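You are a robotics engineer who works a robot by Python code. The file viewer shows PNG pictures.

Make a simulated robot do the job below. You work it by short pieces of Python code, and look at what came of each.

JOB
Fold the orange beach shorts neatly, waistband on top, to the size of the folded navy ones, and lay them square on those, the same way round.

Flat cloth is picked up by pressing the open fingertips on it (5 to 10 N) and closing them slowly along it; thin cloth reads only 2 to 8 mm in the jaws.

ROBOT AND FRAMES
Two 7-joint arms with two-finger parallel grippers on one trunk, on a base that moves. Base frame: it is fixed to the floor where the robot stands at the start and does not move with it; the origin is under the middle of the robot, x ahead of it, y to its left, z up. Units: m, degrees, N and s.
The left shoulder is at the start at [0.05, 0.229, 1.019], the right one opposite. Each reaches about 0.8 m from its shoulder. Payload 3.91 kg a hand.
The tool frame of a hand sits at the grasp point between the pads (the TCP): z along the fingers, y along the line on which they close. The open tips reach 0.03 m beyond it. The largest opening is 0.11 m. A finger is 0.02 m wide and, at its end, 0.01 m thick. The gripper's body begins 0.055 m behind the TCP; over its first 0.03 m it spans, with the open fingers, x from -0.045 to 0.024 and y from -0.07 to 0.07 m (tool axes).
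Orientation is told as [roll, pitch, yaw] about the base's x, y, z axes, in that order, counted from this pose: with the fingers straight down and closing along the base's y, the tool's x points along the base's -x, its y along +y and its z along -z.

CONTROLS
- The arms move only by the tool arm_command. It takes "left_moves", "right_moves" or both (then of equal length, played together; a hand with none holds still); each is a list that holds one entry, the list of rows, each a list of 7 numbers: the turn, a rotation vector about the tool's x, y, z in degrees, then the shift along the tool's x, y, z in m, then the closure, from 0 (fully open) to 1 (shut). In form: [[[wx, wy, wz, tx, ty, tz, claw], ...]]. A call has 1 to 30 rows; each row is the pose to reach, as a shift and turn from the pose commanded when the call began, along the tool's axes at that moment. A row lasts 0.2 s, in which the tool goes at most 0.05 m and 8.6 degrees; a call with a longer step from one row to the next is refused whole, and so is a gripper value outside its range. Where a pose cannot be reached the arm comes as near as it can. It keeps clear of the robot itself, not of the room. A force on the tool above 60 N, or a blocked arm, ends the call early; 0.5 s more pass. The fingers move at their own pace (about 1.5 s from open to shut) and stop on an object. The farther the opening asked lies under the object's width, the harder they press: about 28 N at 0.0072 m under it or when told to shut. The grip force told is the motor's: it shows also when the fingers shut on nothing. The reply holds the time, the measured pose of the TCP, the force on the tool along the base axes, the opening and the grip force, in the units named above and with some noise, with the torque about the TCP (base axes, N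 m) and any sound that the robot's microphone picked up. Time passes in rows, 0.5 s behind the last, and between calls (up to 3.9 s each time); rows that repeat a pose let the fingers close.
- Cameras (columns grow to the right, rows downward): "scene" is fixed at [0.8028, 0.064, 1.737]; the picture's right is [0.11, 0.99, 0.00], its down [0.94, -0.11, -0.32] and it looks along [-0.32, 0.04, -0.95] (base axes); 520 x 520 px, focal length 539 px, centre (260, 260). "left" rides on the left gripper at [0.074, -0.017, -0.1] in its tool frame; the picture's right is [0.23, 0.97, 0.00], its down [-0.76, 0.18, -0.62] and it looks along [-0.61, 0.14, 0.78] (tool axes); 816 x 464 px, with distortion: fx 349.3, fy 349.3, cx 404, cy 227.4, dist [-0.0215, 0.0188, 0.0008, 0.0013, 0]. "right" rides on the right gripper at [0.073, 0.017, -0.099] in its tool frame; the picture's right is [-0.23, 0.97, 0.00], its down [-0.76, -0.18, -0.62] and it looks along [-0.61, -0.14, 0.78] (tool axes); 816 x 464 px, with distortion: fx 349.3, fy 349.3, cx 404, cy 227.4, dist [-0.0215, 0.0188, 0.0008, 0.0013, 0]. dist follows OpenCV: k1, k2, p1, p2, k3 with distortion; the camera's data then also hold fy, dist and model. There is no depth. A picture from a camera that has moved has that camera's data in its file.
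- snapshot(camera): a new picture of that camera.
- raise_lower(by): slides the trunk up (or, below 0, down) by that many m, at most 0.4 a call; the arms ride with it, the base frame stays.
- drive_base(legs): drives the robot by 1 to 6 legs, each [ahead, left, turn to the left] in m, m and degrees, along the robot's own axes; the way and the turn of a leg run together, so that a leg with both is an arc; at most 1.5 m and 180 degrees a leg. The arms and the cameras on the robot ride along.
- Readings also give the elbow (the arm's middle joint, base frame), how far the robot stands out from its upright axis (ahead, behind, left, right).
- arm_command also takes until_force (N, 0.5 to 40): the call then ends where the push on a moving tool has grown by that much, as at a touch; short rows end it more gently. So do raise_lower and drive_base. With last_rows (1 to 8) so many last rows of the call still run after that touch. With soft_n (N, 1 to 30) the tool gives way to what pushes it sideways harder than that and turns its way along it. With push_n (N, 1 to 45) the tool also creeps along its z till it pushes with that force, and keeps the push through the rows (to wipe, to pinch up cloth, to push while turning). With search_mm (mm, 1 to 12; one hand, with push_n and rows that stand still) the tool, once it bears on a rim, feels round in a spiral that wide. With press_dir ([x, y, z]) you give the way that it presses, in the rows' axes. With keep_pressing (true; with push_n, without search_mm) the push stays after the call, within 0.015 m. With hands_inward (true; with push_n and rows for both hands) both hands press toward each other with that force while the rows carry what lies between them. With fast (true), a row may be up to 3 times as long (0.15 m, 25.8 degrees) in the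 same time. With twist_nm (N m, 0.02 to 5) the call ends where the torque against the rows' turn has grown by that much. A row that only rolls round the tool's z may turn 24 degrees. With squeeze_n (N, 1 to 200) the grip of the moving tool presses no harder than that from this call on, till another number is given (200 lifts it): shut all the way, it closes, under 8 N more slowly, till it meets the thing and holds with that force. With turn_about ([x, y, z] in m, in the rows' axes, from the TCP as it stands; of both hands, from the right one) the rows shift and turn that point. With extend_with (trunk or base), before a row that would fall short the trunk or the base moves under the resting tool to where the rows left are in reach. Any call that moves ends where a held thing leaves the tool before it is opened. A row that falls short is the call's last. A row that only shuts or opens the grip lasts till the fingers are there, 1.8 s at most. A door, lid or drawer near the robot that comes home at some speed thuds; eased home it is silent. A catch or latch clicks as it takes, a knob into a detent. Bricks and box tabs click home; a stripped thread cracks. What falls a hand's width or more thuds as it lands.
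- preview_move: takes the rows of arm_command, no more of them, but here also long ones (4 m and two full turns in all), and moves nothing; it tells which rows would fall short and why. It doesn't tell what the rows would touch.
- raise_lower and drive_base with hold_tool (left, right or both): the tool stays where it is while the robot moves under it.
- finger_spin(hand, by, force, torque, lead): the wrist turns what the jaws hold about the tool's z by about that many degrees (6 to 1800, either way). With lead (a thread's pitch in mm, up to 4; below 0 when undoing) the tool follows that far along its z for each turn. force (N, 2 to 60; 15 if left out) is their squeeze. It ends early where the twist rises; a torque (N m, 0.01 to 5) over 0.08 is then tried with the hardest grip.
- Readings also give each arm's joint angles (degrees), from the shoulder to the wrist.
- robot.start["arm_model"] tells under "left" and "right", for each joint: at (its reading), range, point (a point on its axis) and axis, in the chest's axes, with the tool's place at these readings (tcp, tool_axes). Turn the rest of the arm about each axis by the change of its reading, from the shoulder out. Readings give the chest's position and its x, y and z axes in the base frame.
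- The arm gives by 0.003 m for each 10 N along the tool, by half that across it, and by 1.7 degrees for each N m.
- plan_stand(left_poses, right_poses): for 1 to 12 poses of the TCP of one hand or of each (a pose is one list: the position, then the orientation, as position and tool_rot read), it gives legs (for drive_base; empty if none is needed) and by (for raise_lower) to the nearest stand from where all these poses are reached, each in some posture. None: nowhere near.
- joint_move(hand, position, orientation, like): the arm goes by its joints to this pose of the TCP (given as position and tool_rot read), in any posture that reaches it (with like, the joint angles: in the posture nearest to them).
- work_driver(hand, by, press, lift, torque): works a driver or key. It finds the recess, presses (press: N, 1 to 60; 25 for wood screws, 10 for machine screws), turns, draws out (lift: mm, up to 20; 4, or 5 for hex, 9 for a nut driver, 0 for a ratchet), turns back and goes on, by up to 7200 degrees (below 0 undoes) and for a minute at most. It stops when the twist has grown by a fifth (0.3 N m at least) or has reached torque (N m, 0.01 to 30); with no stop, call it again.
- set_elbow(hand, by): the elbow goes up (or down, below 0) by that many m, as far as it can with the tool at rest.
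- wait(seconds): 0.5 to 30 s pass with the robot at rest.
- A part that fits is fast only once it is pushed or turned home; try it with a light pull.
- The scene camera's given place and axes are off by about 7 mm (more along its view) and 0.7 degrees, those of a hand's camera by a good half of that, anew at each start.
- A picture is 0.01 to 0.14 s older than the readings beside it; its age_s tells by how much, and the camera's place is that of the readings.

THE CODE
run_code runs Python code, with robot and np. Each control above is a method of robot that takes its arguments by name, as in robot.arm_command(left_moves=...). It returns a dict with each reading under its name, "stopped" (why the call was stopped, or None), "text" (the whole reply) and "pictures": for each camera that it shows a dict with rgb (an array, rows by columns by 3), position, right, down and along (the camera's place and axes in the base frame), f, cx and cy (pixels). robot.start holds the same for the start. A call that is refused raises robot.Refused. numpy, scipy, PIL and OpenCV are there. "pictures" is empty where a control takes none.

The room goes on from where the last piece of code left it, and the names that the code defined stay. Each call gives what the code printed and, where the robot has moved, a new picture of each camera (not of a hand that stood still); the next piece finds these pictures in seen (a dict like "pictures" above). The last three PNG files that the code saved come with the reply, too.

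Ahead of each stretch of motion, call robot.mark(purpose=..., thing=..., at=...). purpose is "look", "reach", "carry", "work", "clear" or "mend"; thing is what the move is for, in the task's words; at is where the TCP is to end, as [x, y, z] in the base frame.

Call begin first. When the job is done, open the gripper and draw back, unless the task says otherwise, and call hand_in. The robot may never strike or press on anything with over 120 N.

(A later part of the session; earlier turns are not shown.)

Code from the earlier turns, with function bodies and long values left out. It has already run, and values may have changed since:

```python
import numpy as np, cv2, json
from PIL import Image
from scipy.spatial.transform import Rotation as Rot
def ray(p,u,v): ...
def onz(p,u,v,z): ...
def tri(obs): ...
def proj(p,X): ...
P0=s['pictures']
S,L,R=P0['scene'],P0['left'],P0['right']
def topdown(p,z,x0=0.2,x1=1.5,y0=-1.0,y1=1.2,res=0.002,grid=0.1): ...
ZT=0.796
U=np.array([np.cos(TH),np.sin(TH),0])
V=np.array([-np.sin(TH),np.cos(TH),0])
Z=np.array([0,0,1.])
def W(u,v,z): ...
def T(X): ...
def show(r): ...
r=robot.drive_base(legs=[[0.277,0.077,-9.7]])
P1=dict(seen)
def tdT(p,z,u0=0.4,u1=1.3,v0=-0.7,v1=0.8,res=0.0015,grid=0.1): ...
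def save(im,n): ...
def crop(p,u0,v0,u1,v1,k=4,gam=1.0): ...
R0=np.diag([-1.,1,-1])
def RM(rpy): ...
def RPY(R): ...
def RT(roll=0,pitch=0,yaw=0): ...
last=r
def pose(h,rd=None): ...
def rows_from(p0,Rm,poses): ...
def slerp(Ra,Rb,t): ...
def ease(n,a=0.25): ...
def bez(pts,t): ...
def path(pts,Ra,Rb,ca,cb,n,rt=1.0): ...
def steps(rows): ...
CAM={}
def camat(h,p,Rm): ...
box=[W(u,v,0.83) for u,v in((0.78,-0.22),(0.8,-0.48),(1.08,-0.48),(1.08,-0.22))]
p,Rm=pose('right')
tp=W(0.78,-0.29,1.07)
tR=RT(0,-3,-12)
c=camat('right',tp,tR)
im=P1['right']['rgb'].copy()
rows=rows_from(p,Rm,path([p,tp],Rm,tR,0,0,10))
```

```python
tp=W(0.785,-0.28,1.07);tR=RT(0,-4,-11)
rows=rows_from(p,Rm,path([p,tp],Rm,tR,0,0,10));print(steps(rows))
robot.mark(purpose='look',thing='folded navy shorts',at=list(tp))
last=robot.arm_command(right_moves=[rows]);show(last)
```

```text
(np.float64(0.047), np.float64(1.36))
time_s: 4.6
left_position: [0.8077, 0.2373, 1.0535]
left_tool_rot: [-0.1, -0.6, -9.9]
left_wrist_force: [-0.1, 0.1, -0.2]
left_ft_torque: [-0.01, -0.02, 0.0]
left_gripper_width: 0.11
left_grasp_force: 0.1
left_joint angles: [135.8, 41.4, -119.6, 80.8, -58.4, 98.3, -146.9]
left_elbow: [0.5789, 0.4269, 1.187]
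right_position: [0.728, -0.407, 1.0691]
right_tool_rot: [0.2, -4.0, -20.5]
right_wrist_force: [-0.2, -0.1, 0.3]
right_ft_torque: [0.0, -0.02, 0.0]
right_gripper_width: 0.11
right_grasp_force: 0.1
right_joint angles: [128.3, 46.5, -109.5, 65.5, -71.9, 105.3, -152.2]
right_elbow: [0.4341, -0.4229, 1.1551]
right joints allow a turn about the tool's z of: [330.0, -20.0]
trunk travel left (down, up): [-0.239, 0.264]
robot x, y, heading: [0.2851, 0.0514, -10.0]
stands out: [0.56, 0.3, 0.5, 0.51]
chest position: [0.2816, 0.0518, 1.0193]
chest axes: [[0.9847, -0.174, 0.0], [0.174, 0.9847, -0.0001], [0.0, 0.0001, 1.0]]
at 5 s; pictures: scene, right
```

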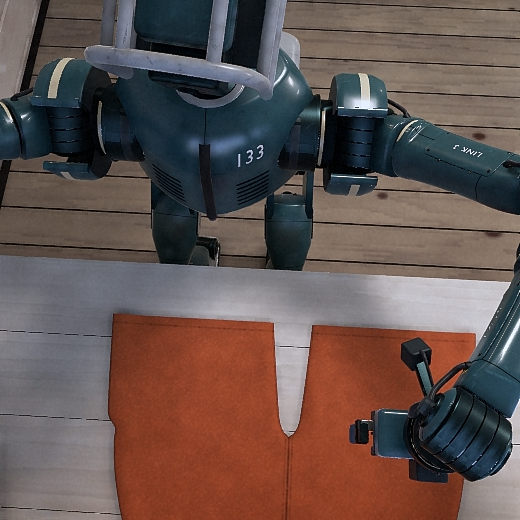

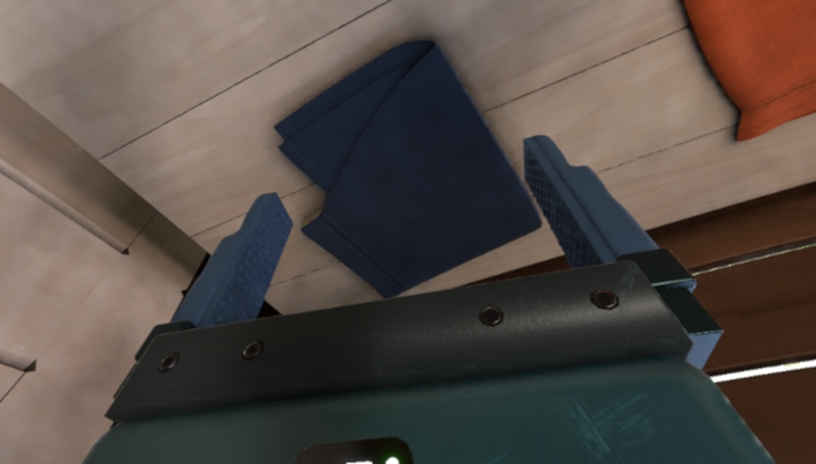

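```python
P2=dict(seen)
ims=[robot.snapshot(camera='right')['pictures']['right']['rgb'].astype(float) for i in range(6)]
P2['right']=dict(P2['right']);P2['right']['rgb']=np.mean(ims,0).astype('u1')
save(crop(P2['right'],250,20,570,320,4,0.5),'a.png')
im=tdT(P2['right'],0.83,0.7,1.25,-0.65,0.15,0.0007,0.05);save((255*(im/255.)**0.55).astype('u1'),'b.png')
```

```text
at 5 s; pictures: a.png, b.png
```

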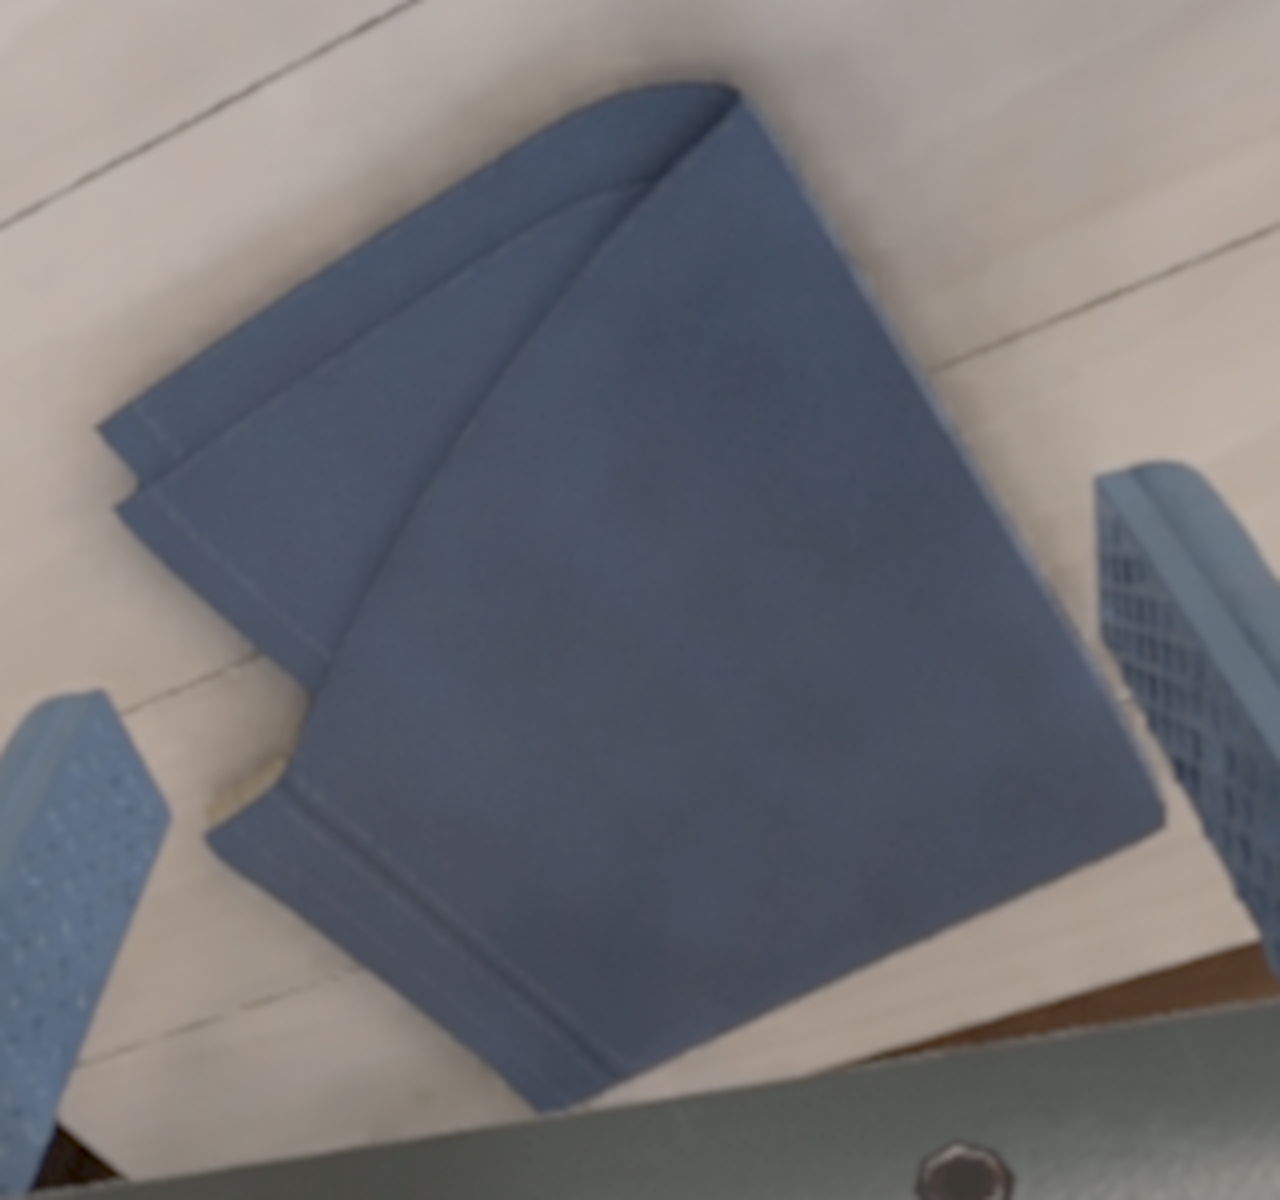

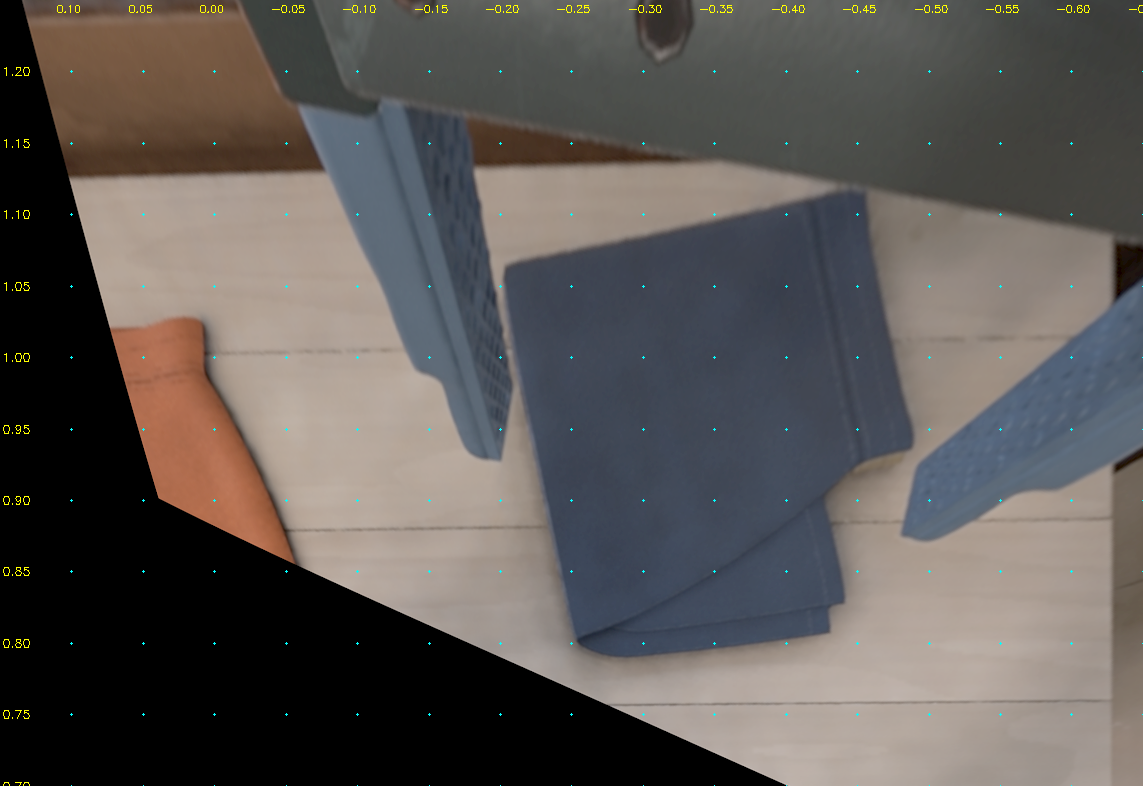

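```python
r1,r2=P1['right'],P2['right']
for nm,o in dict(hem1=[(r1,182,280),(r2,274.3,127)],hem2=[(r1,183.6,291.2),(r2,278.8,147.5)]).items():
    X,e=tri(o);print(nm,T(X),e)
X,e=tri([(P1['left'],106,235),(r2,737,141)]);print('waist R',T(X),e)
for nm,o in dict(hemRR=[(r1,331,91),(P0['right'],387.3,244)],hemRRs=[(r1,331,91),(S,113.3,314)],hemRi=[(r1,580,25.5),(S,273.5,323)],hemLi=[(r1,650,6),(S,312.3,325)],crotch=[(P1['left'],256,28),(S,289,436)],crotch2=[(P1['left'],256,28),(L,236,259.5)]).items():
    X,e=tri(o);print(nm,T(X),e)
save(crop(S,60,0,360,240,4,0.6),'a.png');save(crop(P2['scene'],60,40,400,290,4,0.6),'b.png')
```

```text
hem1 [ 0.8196 -0.446   0.7977] [0.0023, 0.0023]
hem2 [ 0.8403 -0.4538  0.804 ] [0.0022, 0.0022]
waist R [1.0554 0.0329 0.8019] [0.0019, 0.0019]
hemRR [ 0.58   -0.0741  0.797 ] [0.0017, 0.0017]
hemRRs [ 0.5805 -0.0756  0.7971] [0.0002, 0.0002]
hemRi [0.5802 0.2087 0.7859] [0.002, 0.002]
hemLi [0.5796 0.2787 0.7844] [0.0015, 0.0015]
crotch [0.766  0.2412 0.811 ] [0.0048, 0.0048]
crotch2 [0.7628 0.2379 0.807 ] [0.0007, 0.0007]
at 5 s; pictures: a.png, b.png
```

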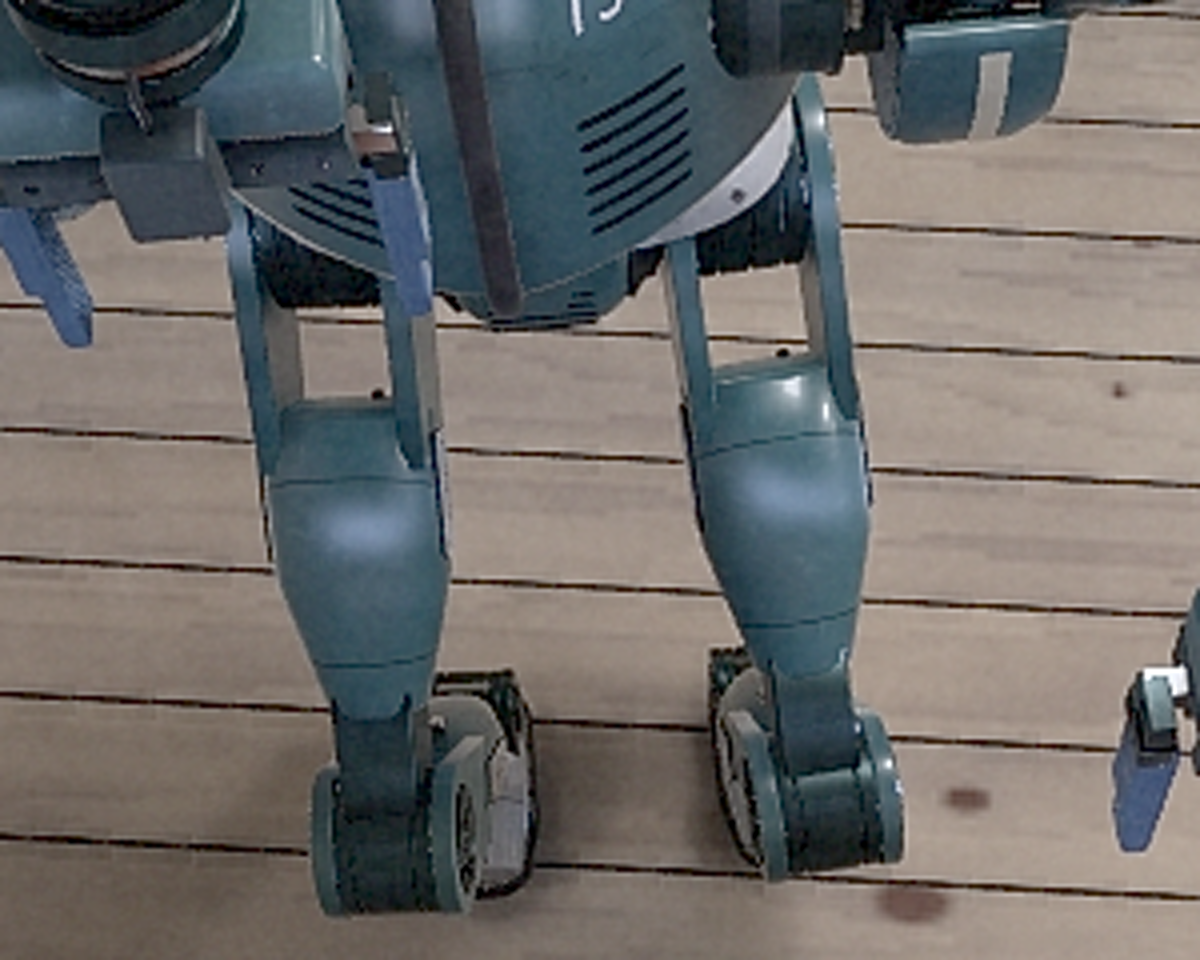

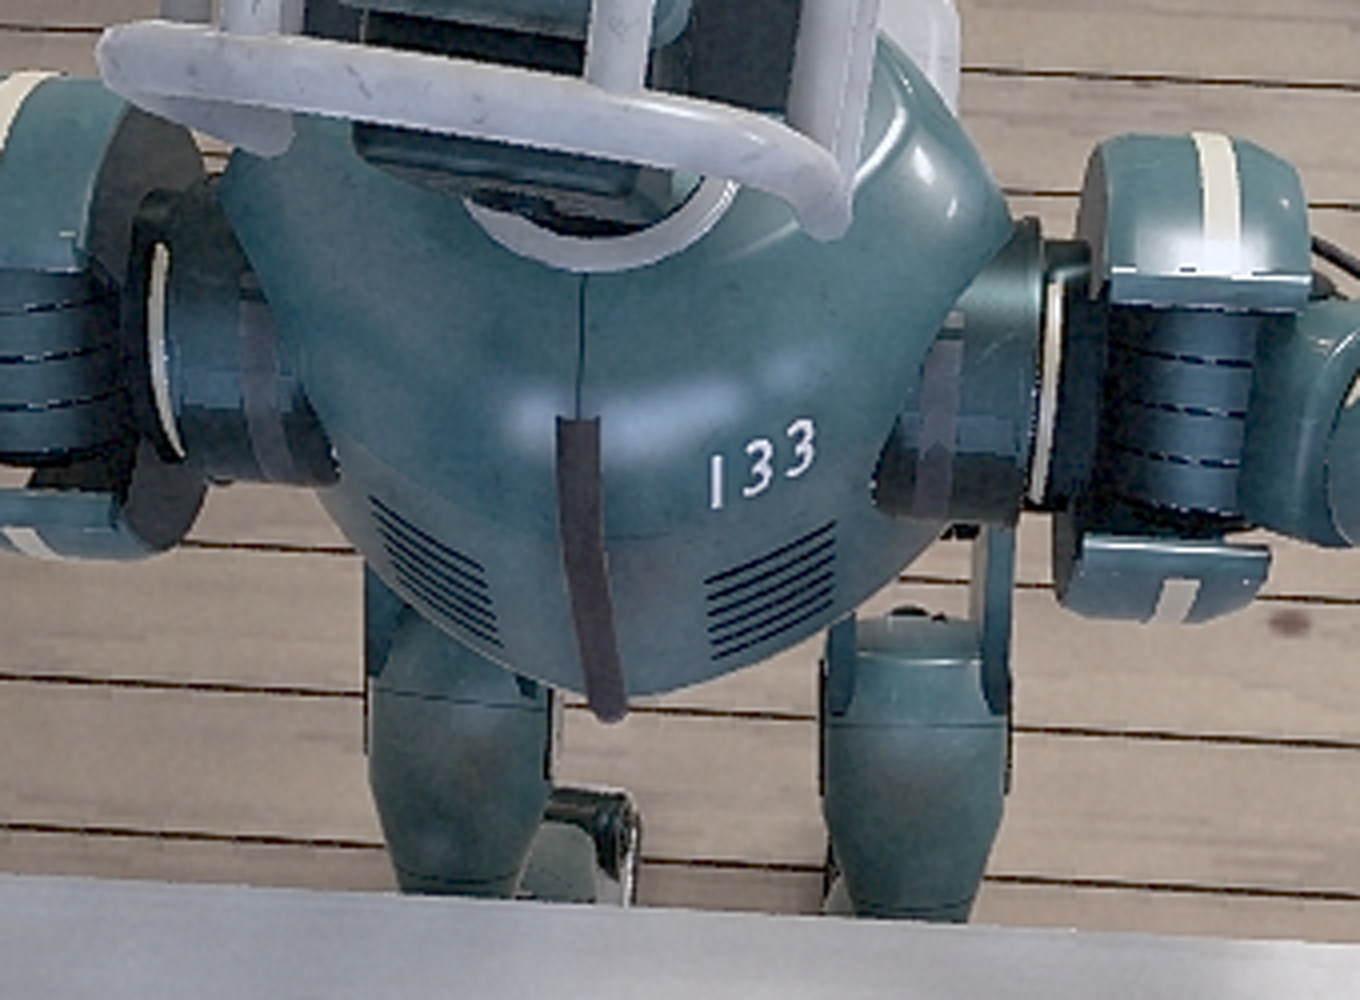

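```python
def incam(c,x,y,h):
    Rz=Rot.from_euler('z',-h,degrees=True).as_matrix();d=dict(c)
    d['position']=Rz@(np.array(c['position'])-[x,y,0])
    for k in('right','down','along'): d[k]=Rz@np.array(c[k])
    return d
Sa=incam(S,0,0,0);Sb=incam(S,0.2816,0.0518,-10.02)
for nm,a,b in(('stripe end',(186.75,78),(212,220)),('vent top',(60+580/4,128/4),(60+706/4,40+581/4)),('thigh seam',(255,110),(288.75,221.25)),('low seam',(258.75,156.75),(286.25,267)),('thigh top',(60+765/4,370/4),(60+915/4,40+655/4)),('shoulder',(60+985/4,138/4),(60+1172/4,40+620/4))):
    print(nm,tri([(Sa,*a),(Sb,*b)]))
for z in(0.3,0.35,0.4,0.45): print('knee',z,onz(Sa,158,228,z),onz(Sa,268,217,z))
print('toe',onz(Sa,185,222,0.02),onz(Sa,250,216,0.02))
print('table leg',T(onz(L,488,66,0)),T(onz(R,630,58,0)),T(onz(R,240,86,0)),'blue',T(onz(L,565,103,0)))
for nm,(a,b) in dict(foldnear=(738,92),foldfar=(1165,820),wfar=(545,1113),wnear=(205,836),hem1=(97,428),hem2=(115,510),wseam_near=(290,775),wseam_far=(630,1075),hemx=(308,695),hip=(640,90)).items():
    print(nm,[T(onz(r2,250+a/4-0.375,20+b/4-0.375,z))[:2] for z in(0.80,0.81,0.82)])
l1=P1['left']
for nm,(a,b) in dict(wL=(398,286),wLseam=(405,263),wR=(106,235),wRseam=(101,215),wC=(261,260),wCseam=(262,226),crotch=(256,28)).items(): print(nm,T(onz(l1,a,b,0.798)))
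save(crop(l1,60,170,460,320,3),'a.png')
```

```text
stripe end (array([0.1747, 0.0034, 0.9255]), [0.0002, 0.0002])
vent top (array([0.1505, 0.0455, 1.0075]), [0.0004, 0.0004])
thigh seam (array([0.0274, 0.1394, 0.5886]), [0.0002, 0.0002])
low seam (array([0.1103, 0.1403, 0.5026]), [0.0009, 0.0009])
thigh top (array([-0.0037,  0.1352,  0.6173]), [0.0011, 0.0011])
shoulder (array([0.1306, 0.2254, 0.9562]), [0.0022, 0.0022])
knee 0.3 [ 0.193  -0.1614  0.3   ] [0.1946 0.1564 0.3   ]
knee 0.35 [ 0.2142 -0.1535  0.35  ] [0.2158 0.1531 0.35  ]
knee 0.4 [ 0.2354 -0.1457  0.4   ] [0.237  0.1499 0.4   ]
knee 0.45 [ 0.2566 -0.1378  0.45  ] [0.2581 0.1467 0.45  ]
toe [ 0.0624 -0.1117  0.02  ] [0.0654 0.113  0.02  ]
table leg [0.5276 0.6713 0.    ] [0.5338 0.6933 0.    ] [ 0.5395 -0.5927  0.    ] blue [0.527  0.9655 0.    ]
foldnear [array([ 0.8098, -0.2542]), array([ 0.8071, -0.2541]), array([ 0.8044, -0.2539])]
foldfar [array([ 1.0926, -0.1989]), array([ 1.082 , -0.2003]), array([ 1.0715, -0.2017])]
wfar [array([ 1.1529, -0.4713]), array([ 1.1407, -0.4652]), array([ 1.1285, -0.4591])]
wnear [array([ 0.9571, -0.5089]), array([ 0.9503, -0.5018]), array([ 0.9435, -0.4946])]
hem1 [array([ 0.8167, -0.4466]), array([ 0.8138, -0.4412]), array([ 0.8109, -0.4357])]
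hem2 [array([ 0.8396, -0.4579]), array([ 0.836 , -0.4522]), array([ 0.8325, -0.4464])]
wseam_near [array([ 0.9459, -0.4667]), array([ 0.9394, -0.4607]), array([ 0.933 , -0.4547])]
wseam_far [array([ 1.1444, -0.4277]), array([ 1.1324, -0.4228]), array([ 1.1205, -0.4179])]
hemx [array([ 0.9198, -0.4431]), array([ 0.9141, -0.4377]), array([ 0.9083, -0.4324])]
hip [array([ 0.7999, -0.2754]), array([ 0.7974, -0.2746]), array([ 0.7949, -0.2739])]
wL [1.0728 0.4319 0.798 ]
wLseam [1.0229 0.4312 0.798 ]
wR [1.0623 0.0282 0.798 ]
wRseam [1.027  0.0322 0.798 ]
wC [1.0634 0.2307 0.798 ]
wCseam [0.9992 0.2338 0.798 ]
crotch [0.7651 0.2342 0.798 ]
at 5 s; pictures: a.png
```

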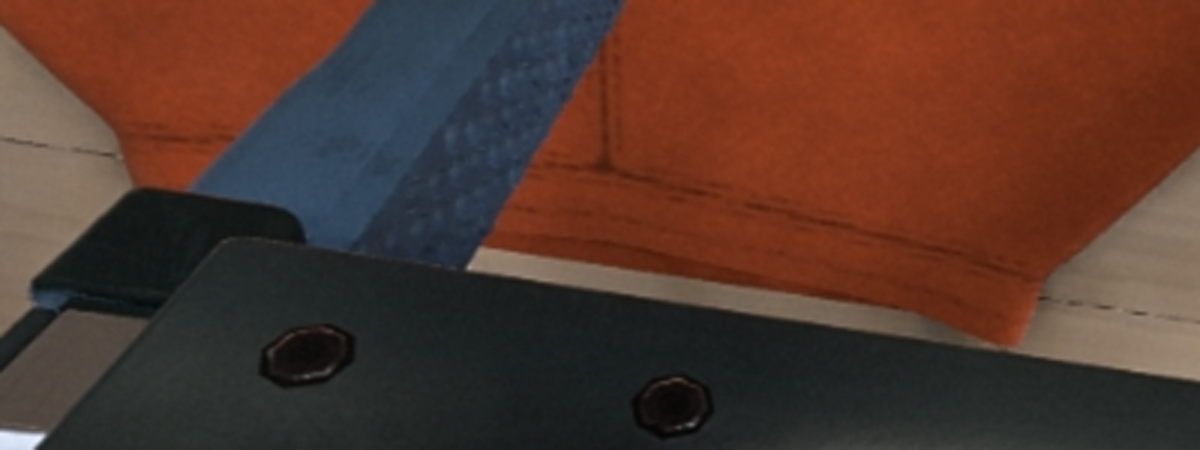

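```python
def base_now():
    c=last['chest position'];ax=np.array(last['chest axes'],float)
    return c[0],c[1],np.degrees(np.arctan2(ax[1,0],ax[0,0])),c[2]
print(base_now())
def Rz(a): return Rot.from_euler('z',a,degrees=True).as_matrix()
def emu(st,pT,Rw):
    # pose (table coords, world rot) at stand st=(u,v,yaw,dz) -> same body-relative pose at the present stand
    bx,by,bh,bz=base_now()
    Q=Rz(bh-(st[2]-9.6))
    rel=W(*pT)-W(st[0],st[1],0)
    return Q@rel+np.array([bx,by,-st[3]]),Q@Rw
def ORI(yaw,tilt=0,lean=0):
    # yaw about vertical, then fingers forward by tilt, then hand leaning to the right (-v) by lean
    return Rot.from_rotvec(np.radians(lean)*U).as_matrix()@Rot.from_rotvec(-np.radians(tilt)*V).as_matrix()@RT(0,0,yaw)
print(T(ORI(0,20,30)[:,2]))
def prev(seq):
    lp=[];rp=[]
    for st,l,r_ in seq:
        lp.append((*emu(st,*l),0.6));rp.append((*emu(st,*r_),0.6))
    return robot.preview_move(left_moves=[rows_from(*pose('left'),lp)],right_moves=[rows_from(*pose('right'),rp)])['text']
def fold1(A,D,tl,ry,leanL=25,leanR=35,tl2=None):
    B=(A[0],A[1]-D,A[2],A[3]);tl2=tl2 or tl
    seq=[]
    seq.append((A,((0.95,0.45,1.0),ORI(0,tl/2)),((0.66,0.12,1.0),ORI(-100 if ry else -20))))
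    seq.append((A,((1.04,0.412,0.92),ORI(0,tl)),((0.62,0.45,0.92),ORI(ry))))
    seq.append((A,((1.04,0.412,0.825),ORI(0,tl)),((0.615,0.54,0.85),ORI(ry))))
    seq.append((A,((1.04,0.412,0.825),ORI(0,tl)),((0.615,0.54,0.825),ORI(ry))))
    seq.append((A,((1.04,0.408,0.87),ORI(0,tl)),((0.615,0.51,0.91),ORI(ry,0,5))))
    seq.append((A,((1.04,0.235+D/2,0.91),ORI(0,tl,8)),((0.615,0.24+D/2,1.0),ORI(ry,0,15))))
    seq.append((B,((1.04,0.06,0.87),ORI(0,tl2,leanL)),((0.615,-0.03,0.91),ORI(ry,0,leanR))))
    seq.append((B,((1.04,0.055,0.83),ORI(0,tl2,leanL)),((0.615,-0.05,0.83),ORI(ry,0,leanR))))
    return seq
for A in((0.30,0.52,-30,0),(0.27,0.52,-30,0),(0.30,0.52,-30,0.1),(0.27,0.52,-40,0.05)):
    for ry in(0,-180):
        print(A,ry,prev(fold1(A,0.3,30,ry)),'\n')
```

```text
(0.2816, 0.0518, np.float64(10.020924699528974), 1.0193)
[ 0.342   0.4698 -0.8138]
(0.3, 0.52, -30, 0) 0 right hand would fall short: row 3, 4, 5 (row 3: joint 2 at its end (1 is at the shoulder); short by 0.097 m and 0.0 degrees; another posture of the arm reaches the last pose; with extend_with the robot looks for a place from which the rows are in reach) 

(0.3, 0.52, -30, 0) -180 right hand would fall short: row 3, 4, 5 (row 3: the arm would meet the robot's body; short by 0.113 m and 0.0 degrees; another posture of the arm reaches the last pose; with extend_with the robot looks for a place from which the rows are in reach) 

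(0.27, 0.52, -30, 0) 0 right hand would fall short: row 2, 3, 4, 5, 6 (row 2: joint 2 at its end (1 is at the shoulder); short by 0.02 m and 1.0 degrees; another posture of the arm reaches the last pose; with extend_with the robot looks for a place from which the rows are in reach) 

(0.27, 0.52, -30, 0) -180 right hand would fall short: row 2, 3, 4, 5, 6 (row 2: joint 2 at its end (1 is at the shoulder); short by 0.02 m and 5.0 degrees; another posture of the arm reaches the last pose; with extend_with the robot looks for a place from which the rows are in reach) 

(0.3, 0.52, -30, 0.1) 0 right hand would fall short: row 3, 4, 5 (row 3: joint 2 at its end (1 is at the shoulder); short by 0.105 m and 0.0 degrees; another posture of the arm reaches the last pose; with extend_with the robot looks for a place from which the rows are in reach) 

(0.3, 0.52, -30, 0.1) -180 right hand would fall short: row 3, 4, 5 (row 3: joint 2 at its end (1 is at the shoulder); short by 0.105 m and 0.0 degrees; another posture of the arm reaches the last pose; with extend_with the robot looks for a place from which the rows are in reach) 

(0.27, 0.52, -40, 0.05) 0 right hand would fall short: row 1, 2, 3, 4, 5, 6, 8 (row 1: joint 2, 7 at its end (1 is at the shoulder); short by 0.031 m and 3.0 degrees; another posture of the arm reaches the last pose; with extend_with the robot looks for a place from which the rows are in reach) 

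(0.27, 0.52, -40, 0.05) -180 right hand would fall short: row 1, 2, 3, 4, 5, 6 (row 1: joint 2 at its end (1 is at the shoulder); short by 0.033 m and 2.0 degrees; another posture of the arm reaches the last pose; with extend_with the robot looks for a place from which the rows are in reach)
at 5 s; pictures: scene
```

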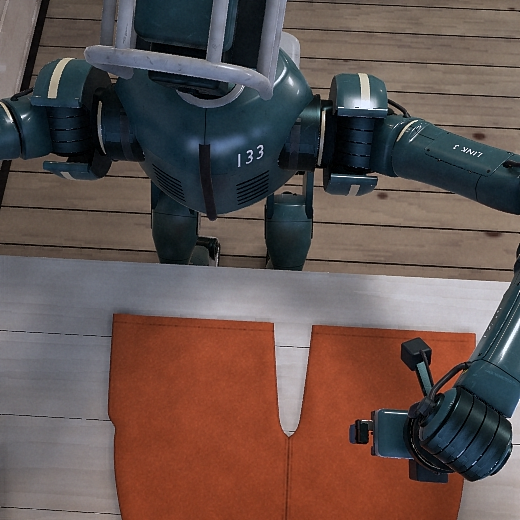

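```python
def base_now():
    c=last['chest position'];ax=np.array(last['chest axes'],float)
    return c[0],c[1],float(np.degrees(np.arctan2(ax[0,1],ax[0,0]))),c[2]
print(base_now())
import re
def brief(t): return re.sub(r'; with extend_with[^)]*|\(1 is at the shoulder\)','',t)
for A in((0.30,0.52,-30,0),(0.27,0.52,-30,0),(0.30,0.52,-30,0.1),(0.27,0.52,-40,0.05),(0.30,0.54,-20,0)):
    for ry in(0,-180):
        print(A,ry,brief(prev(fold1(A,0.3,30,ry))),'\n')
```

```text
(0.2816, 0.0518, -10.020924699528974, 1.0193)
(0.3, 0.52, -30, 0) 0 left hand would fall short: row 7, 8 (row 7: the arm is stretched; short by 0.022 m and 8.0 degrees; no clear posture reaches the last pose from here; it does with the base 0.1 m ahead and 0.0 to the left; it does with the tool turned by [-12.0, -20.0, -19.0] degrees about the base axes) 

(0.3, 0.52, -30, 0) -180 left hand would fall short: row 7, 8 (row 7: the arm is stretched; short by 0.022 m and 7.0 degrees; no clear posture reaches the last pose from here; it does with the base 0.1 m ahead and 0.0 to the left; it does with the tool turned by [-12.0, -20.0, -19.0] degrees about the base axes) 

(0.27, 0.52, -30, 0) 0 left hand would fall short: row 6, 7, 8 (row 6: the arm is stretched; short by 0.008 m and 1.0 degrees; no clear posture reaches the last pose from here; it does with the base 0.1 m ahead and 0.0 to the left) 

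(0.27, 0.52, -30, 0) -180 left hand would fall short: row 6, 7, 8 (row 6: the arm is stretched; short by 0.008 m and 1.0 degrees; no clear posture reaches the last pose from here; it does with the base 0.1 m ahead and 0.0 to the left) 

(0.3, 0.52, -30, 0.1) 0 left hand would fall short: row 7, 8 (row 7: the arm is stretched; short by 0.026 m and 10.0 degrees; no clear posture reaches the last pose from here; it does with the base 0.1 m ahead and 0.0 to the left) 

(0.3, 0.52, -30, 0.1) -180 left hand would fall short: row 7, 8 (row 7: the arm is stretched; short by 0.025 m and 9.0 degrees; no clear posture reaches the last pose from here; it does with the base 0.1 m ahead and 0.0 to the left) 

(0.27, 0.52, -40, 0.05) 0 left hand would fall short: row 7, 8 (row 7: the arm is stretched; short by 0.005 m and 2.0 degrees; no clear posture reaches the last pose from here; it does with the base 0.1 m ahead and 0.0 to the left; it does with the tool turned by [14.0, -24.0, -13.0] degrees about the base axes)
right hand would fall short: row 3, 4, 5 (row 3: joint 2 at its end ; short by 0.048 m and 0.0 degrees; another posture of the arm reaches the last pose) 

(0.27, 0.52, -40, 0.05) -180 left hand would fall short: row 7, 8 (row 7: the arm is stretched; short by 0.005 m and 2.0 degrees; no clear posture reaches the last pose from here; it does with the base 0.1 m ahead and 0.0 to the left; it does with the tool turned by [14.0, -24.0, -13.0] degrees about the base axes)
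right hand would fall short: row 3, 4, 5 (row 3: joint 2 at its end ; short by 0.048 m and 0.0 degrees; another posture of the arm reaches the last pose) 

(0.3, 0.54, -20, 0) 0 left hand would fall short: row 2, 3, 4, 5, 6, 7, 8 (row 2: the arm is stretched; short by 0.013 m and 1.0 degrees; no clear posture reaches the last pose from here; it does with the base 0.2 m ahead and 0.0 to the left)
right hand would fall short: row 3, 4, 5, 6, 7 (row 3: the arm would meet the other arm; short by 0.046 m and 0.0 degrees; another posture of the arm reaches the last pose) 

(0.3, 0.54, -20, 0) -180 left hand would fall short: row 2, 3, 4, 5, 6, 7, 8 (row 2: the arm is stretched; short by 0.012 m and 1.0 degrees; no clear posture reaches the last pose from here; it does with the base 0.2 m ahead and 0.0 to the left)
right hand would fall short: row 3, 4, 5, 6, 7 (row 3: the arm would meet the other arm; short by 0.013 m and 0.0 degrees; another posture of the arm reaches the last pose)
at 5 s; pictures: scene
```

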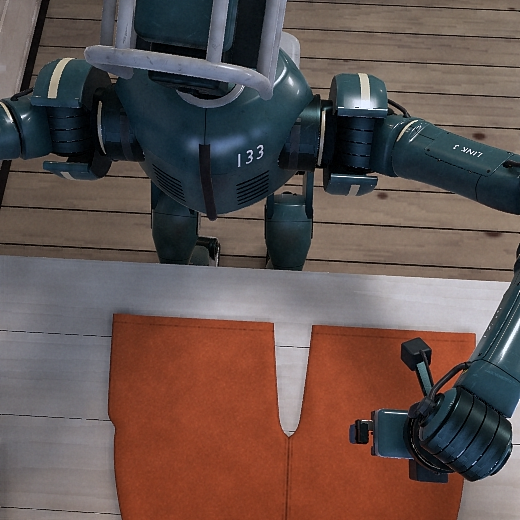

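```python
def fold1(A,D,tl,tl2,leanL=25,leanR=35,ry=0,du=0.0):
    B=(A[0]+du,A[1]-D,A[2],A[3])
    seq=[]
    seq.append((A,((0.95,0.45,1.0),ORI(0,tl/2)),((0.63,0.2,1.0),ORI(-20))))
    seq.append((A,((1.04,0.404,0.90),ORI(0,tl)),((0.615,0.50,0.90),ORI(ry))))
    seq.append((A,((1.04,0.404,0.825),ORI(0,tl)),((0.61,0.525,0.85),ORI(ry))))
    seq.append((A,((1.04,0.404,0.825),ORI(0,tl)),((0.61,0.53,0.825),ORI(ry))))
    seq.append((A,((1.04,0.385,0.86),ORI(0,tl)),((0.61,0.49,0.91),ORI(ry,0,5))))
    seq.append((A,((1.04-du/2,0.235+D/2-0.01,0.88),ORI(0,tl2,8)),((0.61-du/2,0.24+D/2,0.98),ORI(ry,0,15))))
    seq.append((B,((1.04,0.05,0.86),ORI(0,tl2,leanL)),((0.61,-0.03,0.91),ORI(ry,0,leanR))))
    seq.append((B,((1.04,0.035,0.83),ORI(0,tl2,leanL)),((0.61,-0.065,0.83),ORI(ry,0,leanR))))
    return seq
for A in((0.31,0.49,-28,0),(0.32,0.49,-30,0),(0.33,0.49,-26,0),(0.31,0.49,-33,0),(0.32,0.47,-28,0)):
    for tl in(15,22):
        print(A,tl,brief(prev(fold1(A,0.31,tl,33,20,du=0.015))),'\n')
```

```text
(0.31, 0.49, -28, 0) 15 every row is in reach 

(0.31, 0.49, -28, 0) 22 every row is in reach 

(0.32, 0.49, -30, 0) 15 every row is in reach 

(0.32, 0.49, -30, 0) 22 every row is in reach 

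(0.33, 0.49, -26, 0) 15 every row is in reach 

(0.33, 0.49, -26, 0) 22 every row is in reach 

(0.31, 0.49, -33, 0) 15 every row is in reach 

(0.31, 0.49, -33, 0) 22 every row is in reach 

(0.32, 0.47, -28, 0) 15 every row is in reach 

(0.32, 0.47, -28, 0) 22 every row is in reach
at 5 s; pictures: scene
```

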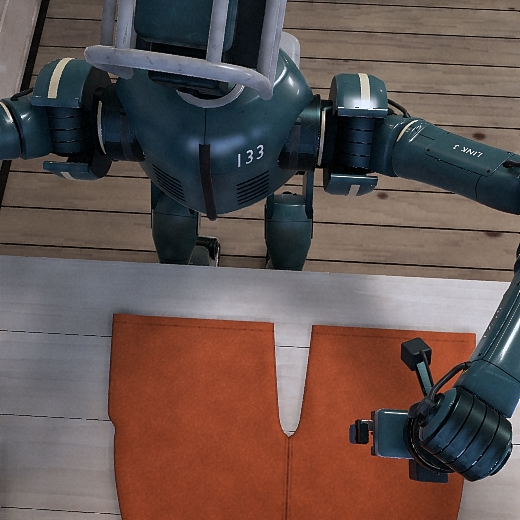

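```python
def stand_now():
    bx,by,bh,bz=base_now();t=T([bx,by,0]);return np.array([t[0],t[1],bh+9.6,bz])
def leg_to(u,v,yaw):
    bx,by,bh,bz=base_now();d=Rz(-bh)@(W(u,v,0)-[bx,by,0]);dth=(yaw-9.6)-bh;a=np.radians(dth)
    k=1 if abs(a)<1e-4 else (a/2)/np.sin(a/2)
    e=Rz(-dth/2)@d*k
    return [float(e[0]),float(e[1]),float(dth)]
lg=leg_to(0.313,0.478,-28.5);print(lg)
robot.mark(purpose='reach',thing='orange beach shorts',at=list(W(1.04,0.404,0.83)))
last=robot.drive_base(legs=[lg]);show(last);print(stand_now())
```

```text
[-0.05281954558961142, 0.38272753923175246, -28.079075300471025]
time_s: 12.2
left_position: [0.9235, 0.3226, 1.0536]
left_tool_rot: [-0.1, -0.5, -35.3]
left_wrist_force: [0.0, 0.1, 0.1]
left_ft_torque: [-0.01, 0.0, -0.01]
left_gripper_width: 0.11
left_grasp_force: 0.0
left_joint angles: [135.8, 41.4, -119.6, 80.8, -58.4, 98.3, -146.9]
left_elbow: [0.7982, 0.5921, 1.1868]
right_position: [0.5761, -0.2253, 1.0698]
right_tool_rot: [-0.1, -4.0, -45.8]
right_wrist_force: [0.1, 0.4, 0.6]
right_ft_torque: [-0.05, 0.02, -0.01]
right_gripper_width: 0.11
right_grasp_force: 0.1
right_joint angles: [128.4, 46.3, -109.5, 65.4, -72.1, 105.5, -152.2]
right_elbow: [0.304, -0.1138, 1.1551]
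trunk travel left (down, up): [-0.239, 0.264]
robot x, y, heading: [0.3688, 0.3798, -35.2]
stands out: [0.56, 0.3, 0.5, 0.51]
chest position: [0.3689, 0.3796, 1.0195]
chest axes: [[0.8157, -0.5785, 0.0], [0.5785, 0.8157, 0.0], [0.0, 0.0, 1.0]]
stops so far: 1
stopped in leg 1: the robot was blocked (the scanner: something stands in the base's way); the commanded pose is now the measured one
[  0.3004   0.4358 -25.7445   1.0195]
at 12 s; pictures: scene, right, left
```

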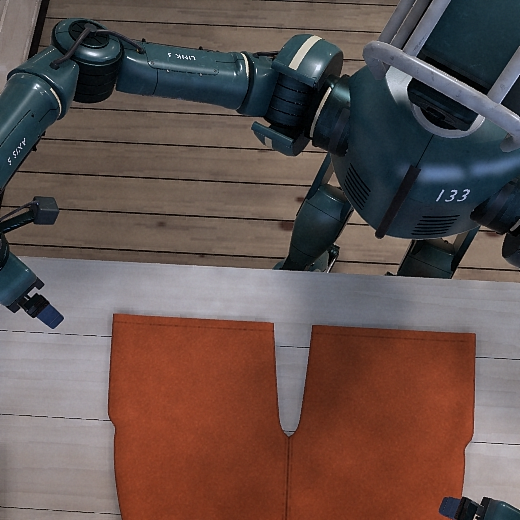

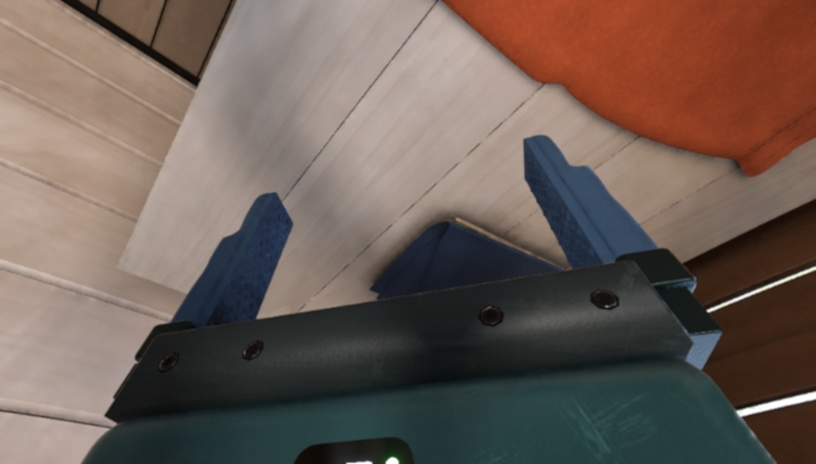

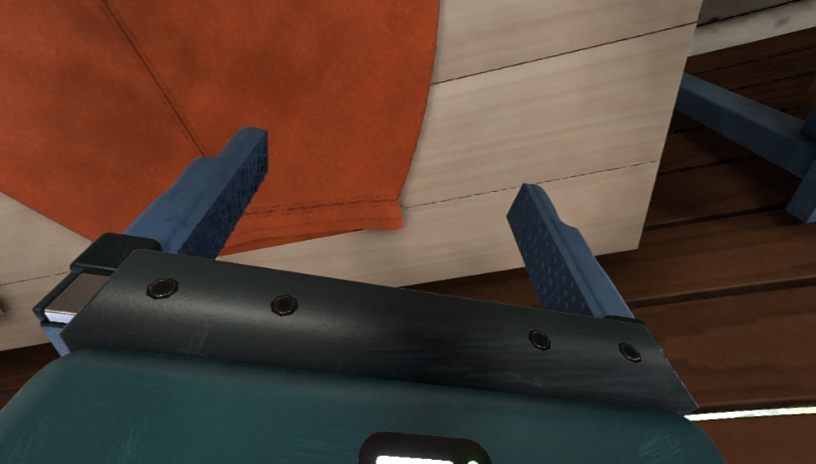

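```python
P3=dict(seen)
def avg(cam,n=5):
    ps=[robot.snapshot(camera=cam)['pictures'][cam] for i in range(n)]
    d=dict(ps[-1]);d['rgb']=np.mean([q['rgb'].astype(float) for q in ps],0).round().astype('u1')
    for k in('position','right','down','along'): d[k]=np.mean([q[k] for q in ps],0)
    return d
r3=avg('right');l3=avg('left')
save(crop(r3,350,190,600,320,5,0.55),'a.png');save(crop(l3,200,150,460,280,5,0.8),'b.png')
A=tuple(stand_now()[:3])+(0,)
for tl in(15,20,25):
    print(A,tl,brief(prev(fold1(A,0.29,tl,33,20,du=0.0))),'\n')
```

```text
(np.float64(0.3004285218218769), np.float64(0.43580508633553383), np.float64(-25.744525728422737), 0) 15 right hand would fall short: row 3, 4 (row 3: joint 2 at its end ; short by 0.026 m and 0.0 degrees; another posture of the arm reaches the last pose) 

(np.float64(0.3004285218218769), np.float64(0.43580508633553383), np.float64(-25.744525728422737), 0) 20 right hand would fall short: row 3, 4 (row 3: joint 2 at its end ; short by 0.026 m and 0.0 degrees; another posture of the arm reaches the last pose) 

(np.float64(0.3004285218218769), np.float64(0.43580508633553383), np.float64(-25.744525728422737), 0) 25 right hand would fall short: row 3, 4 (row 3: joint 2 at its end ; short by 0.026 m and 0.0 degrees; another posture of the arm reaches the last pose)
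at 12 s; pictures: scene, a.png, b.png
```

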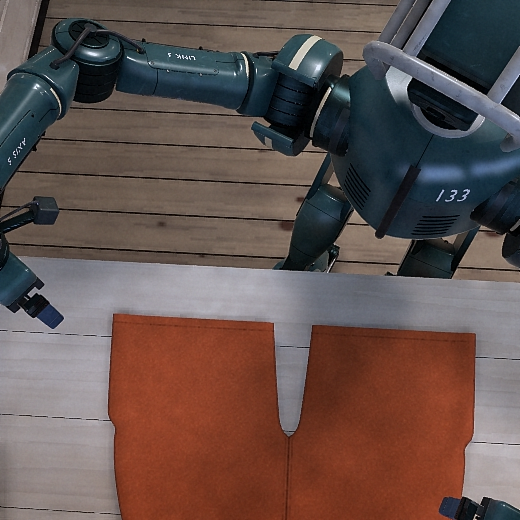

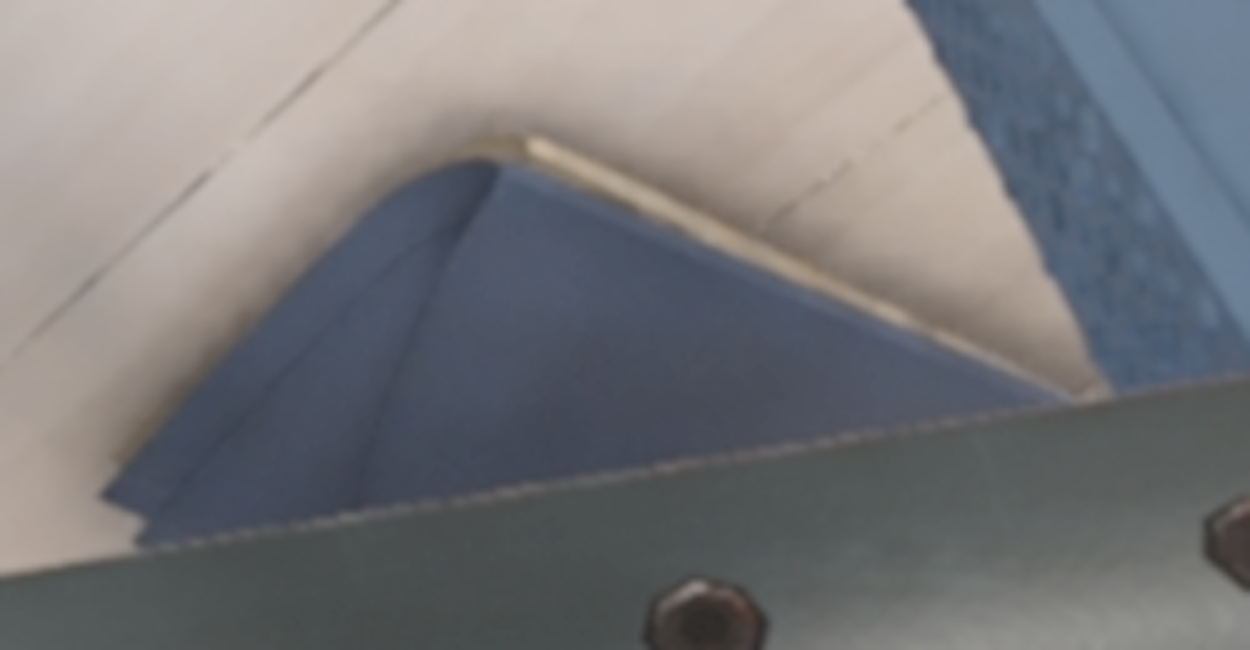

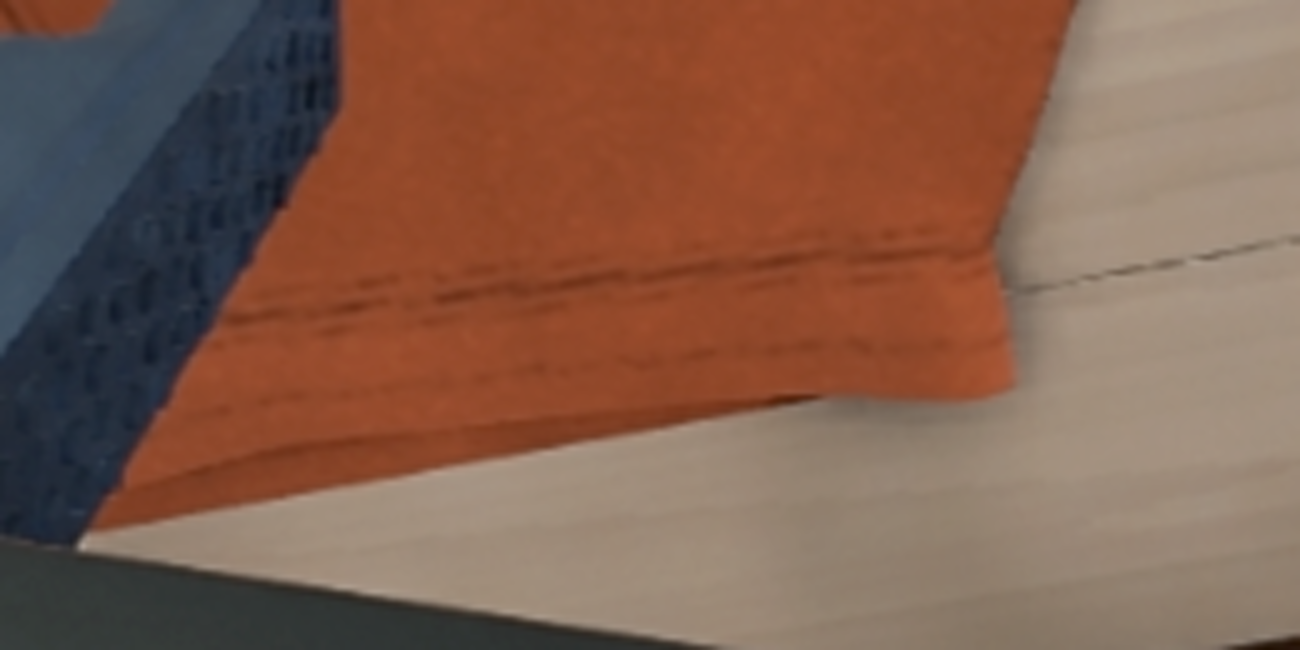

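```python
r2=P2['right']
for nm,o in dict(fold=[(r3,449.6,222.2),(r2,434.1,42.6)],hem1=[(r3,369.8,288.7),(r2,273.9,126.6)],hem1b=[(r3,369.8,288.7),(r2,273.9,126.6),(r1,181.6,279.6)],hem2=[(r3,376.5,298),(r2,278.4,147.1)],
   wL=[(l3,402.6,227.2),(l1,399,284.5)],wLseam=[(l3,398.4,199.6),(l1,406,261.5)],wR=[(r3,751,176.5),(r2,737,141)],wRseam=[(r3,735,158),(r2,741,111)],
   plank=[(l3,656,161),(l3,656,161)]).items():
    if nm=='plank': continue
    X,e=tri(o);print(nm,T(X),e)
print('far L corner',T(onz(l3,637,248,ZT)))
def prevR(poses):
    return brief(robot.preview_move(right_moves=[rows_from(*pose('right'),[(W(*p_),R_,0.6) for p_,R_ in poses])])['text'])
for ry in(0,-20,-180,25):
  for tl,ln in((0,0),(-10,0),(10,0),(0,5)):
    print(ry,tl,ln,prevR([((0.63,0.2,1.0),ORI(-20 if ry>-90 else -120)),((0.615,0.50,0.90),ORI(ry,tl,ln)),((0.61,0.525,0.825),ORI(ry,tl,ln))]))
```

```text
fold [ 0.8033 -0.2553  0.8179] [0.0021, 0.0021]
hem1 [ 0.8112 -0.4412  0.813 ] [0.0024, 0.0024]
hem1b [ 0.8156 -0.4448  0.8039] [0.0058, 0.0003, 0.0055]
hem2 [ 0.8319 -0.45    0.8167] [0.0024, 0.0024]
wL [1.0444 0.4283 0.8191] [0.0012, 0.0012]
wLseam [1.0118 0.4305 0.8055] [0.0006, 0.0006]
wR [1.0582 0.0362 0.7953] [0.0007, 0.0007]
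wRseam [1.0174 0.034  0.792 ] [0.0021, 0.0021]
far L corner [1.1657 0.7322 0.796 ]
0 0 0 right hand would fall short: row 3 (row 3: joint 2 at its end ; short by 0.038 m and 0.0 degrees; no clear posture reaches the last pose from here; it does with the base 0.0 m ahead and 0.1 to the left; it does with the tool turned by [12.0, 9.0, 0.0] degrees about the base axes)
0 -10 0 right hand would fall short: row 3 (row 3: joint 2 at its end ; short by 0.065 m and 0.0 degrees; no clear posture reaches the last pose from here; it does with the base 0.0 m ahead and 0.1 to the left; it does with the tool turned by [12.0, 9.0, -2.0] degrees about the base axes)
0 10 0 right hand would fall short: row 3 (row 3: joint 2 at its end ; short by 0.025 m and 0.0 degrees; the last pose is in reach with the trunk moved by 0.1 m)
0 0 5 every row is in reach
-20 0 0 right hand would fall short: row 3 (row 3: joint 2 at its end ; short by 0.038 m and 0.0 degrees; no clear posture reaches the last pose from here; it does with the base 0.071 m ahead and 0.071 to the left; it does with the tool turned by [14.0, 4.0, 0.0] degrees about the base axes)
-20 -10 0 right hand would fall short: row 3 (row 3: joint 2 at its end ; short by 0.06 m and 1.0 degrees; no clear posture reaches the last pose from here; it does with the base 0.0 m ahead and 0.1 to the left; it does with the tool turned by [14.0, 4.0, -2.0] degrees about the base axes)
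-20 10 0 right hand would fall short: row 2, 3 (row 2: the arm would meet the robot's body; short by 0.004 m and 0.0 degrees; the last pose is in reach with the trunk moved by 0.1 m)
-20 0 5 every row is in reach
-180 0 0 right hand would fall short: row 2, 3 (row 2: the arm would meet the robot's body; short by 0.008 m and 2.0 degrees; no clear posture reaches the last pose from here; it does with the base 0.071 m ahead and 0.071 to the left; it does with the tool turned by [15.0, -2.0, 0.0] degrees about the base axes)
-180 -10 0 right hand would fall short: row 2, 3 (row 2: the arm would meet the robot's body; short by 0.019 m and 4.0 degrees; no clear posture reaches the last pose from here; it does with the base 0.071 m ahead and 0.071 to the left; it does with the tool turned by [15.0, -2.0, -3.0] degrees about the base axes)
-180 10 0 right hand would fall short: row 2, 3 (row 2: the arm would meet the robot's body; short by 0.009 m and 2.0 degrees; the last pose is in reach with the trunk moved by 0.1 m)
-180 0 5 every row is in reach
25 0 0 right hand would fall short: row 3 (row 3: joint 2 at its end ; short by 0.038 m and 0.0 degrees; no clear posture reaches the last pose from here; it does with the base 0.0 m ahead and 0.1 to the left; it does with the tool turned by [14.0, 4.0, 0.0] degrees about the base axes)
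25 -10 0 right hand would fall short: row 3 (row 3: joint 2 at its end ; short by 0.06 m and 1.0 degrees; no clear posture reaches the last pose from here; it does with the base 0.0 m ahead and 0.1 to the left; it does with the tool turned by [14.0, 4.0, -2.0] degrees about the base axes)
25 10 0 right hand would fall short: row 3 (row 3: joint 2 at its end ; short by 0.025 m and 0.0 degrees; the last pose is in reach with the trunk moved by 0.1 m)
25 0 5 every row is in reach
at 12 s; pictures: scene
```

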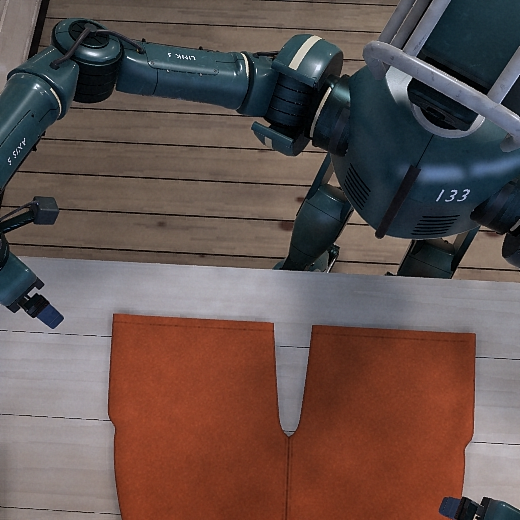

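```python
def after(legs):
    bx,by,bh,bz=base_now();p_=np.array([bx,by,0.])
    for a,b,t in legs:
        k=1 if abs(t)<1e-6 else np.sin(np.radians(t)/2)/(np.radians(t)/2)
        p_=p_+Rz(bh+t/2)@np.array([a,b,0])*k;bh+=t
    return np.round([*T(p_)[:2],bh+9.6],3)
def PS(l=None,r_=None):
    kw={}
    if l: kw['left_poses']=[[*map(float,W(*p_)),*map(float,RPY(R_))] for p_,R_ in l]
    if r_: kw['right_poses']=[[*map(float,W(*p_)),*map(float,RPY(R_))] for p_,R_ in r_]
    o=robot.plan_stand(**kw)
    if not o or o.get('legs') is None: return o and o['text']
    return after(o['legs']),o['by']
for u in(1.0,1.05,1.1,1.15,1.2,1.3):
    print(u,PS([((u,0.2,0.825),ORI(0))]),PS([((u,0.3,0.825),ORI(0))],[((u,-0.1,0.825),ORI(0))]))
print(PS([((1.04,0.404,0.825),ORI(0,15))],[((0.61,0.53,0.825),ORI(0))]))
print(PS(None,[((0.61,0.75,0.9),ORI(0))]))
print(robot.plan_stand(left_poses=[[*map(float,W(1.1,0.2,0.825)),0,0,-9.6]])['text'])
```

```text
1.0 (array([  0.303,   0.268, -85.745]), -0.1) legs: None
by: None
1.05 (array([  0.303,   0.268, -85.745]), -0.1) legs: None
by: None
1.1 (array([  0.303,   0.268, -85.745]), -0.1) legs: None
by: None
1.15 legs: None
by: None legs: None
by: None
1.2 legs: None
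by: None legs: None
by: None
1.3 legs: None
by: None legs: None
by: None
legs: None
by: None
(array([0.163, 0.669, 4.255]), 0.0)
legs: [[0.075, -0.15, 0.0], [0.0, 0.0, -60.0]]
by: -0.1
at 12 s; pictures: scene
```

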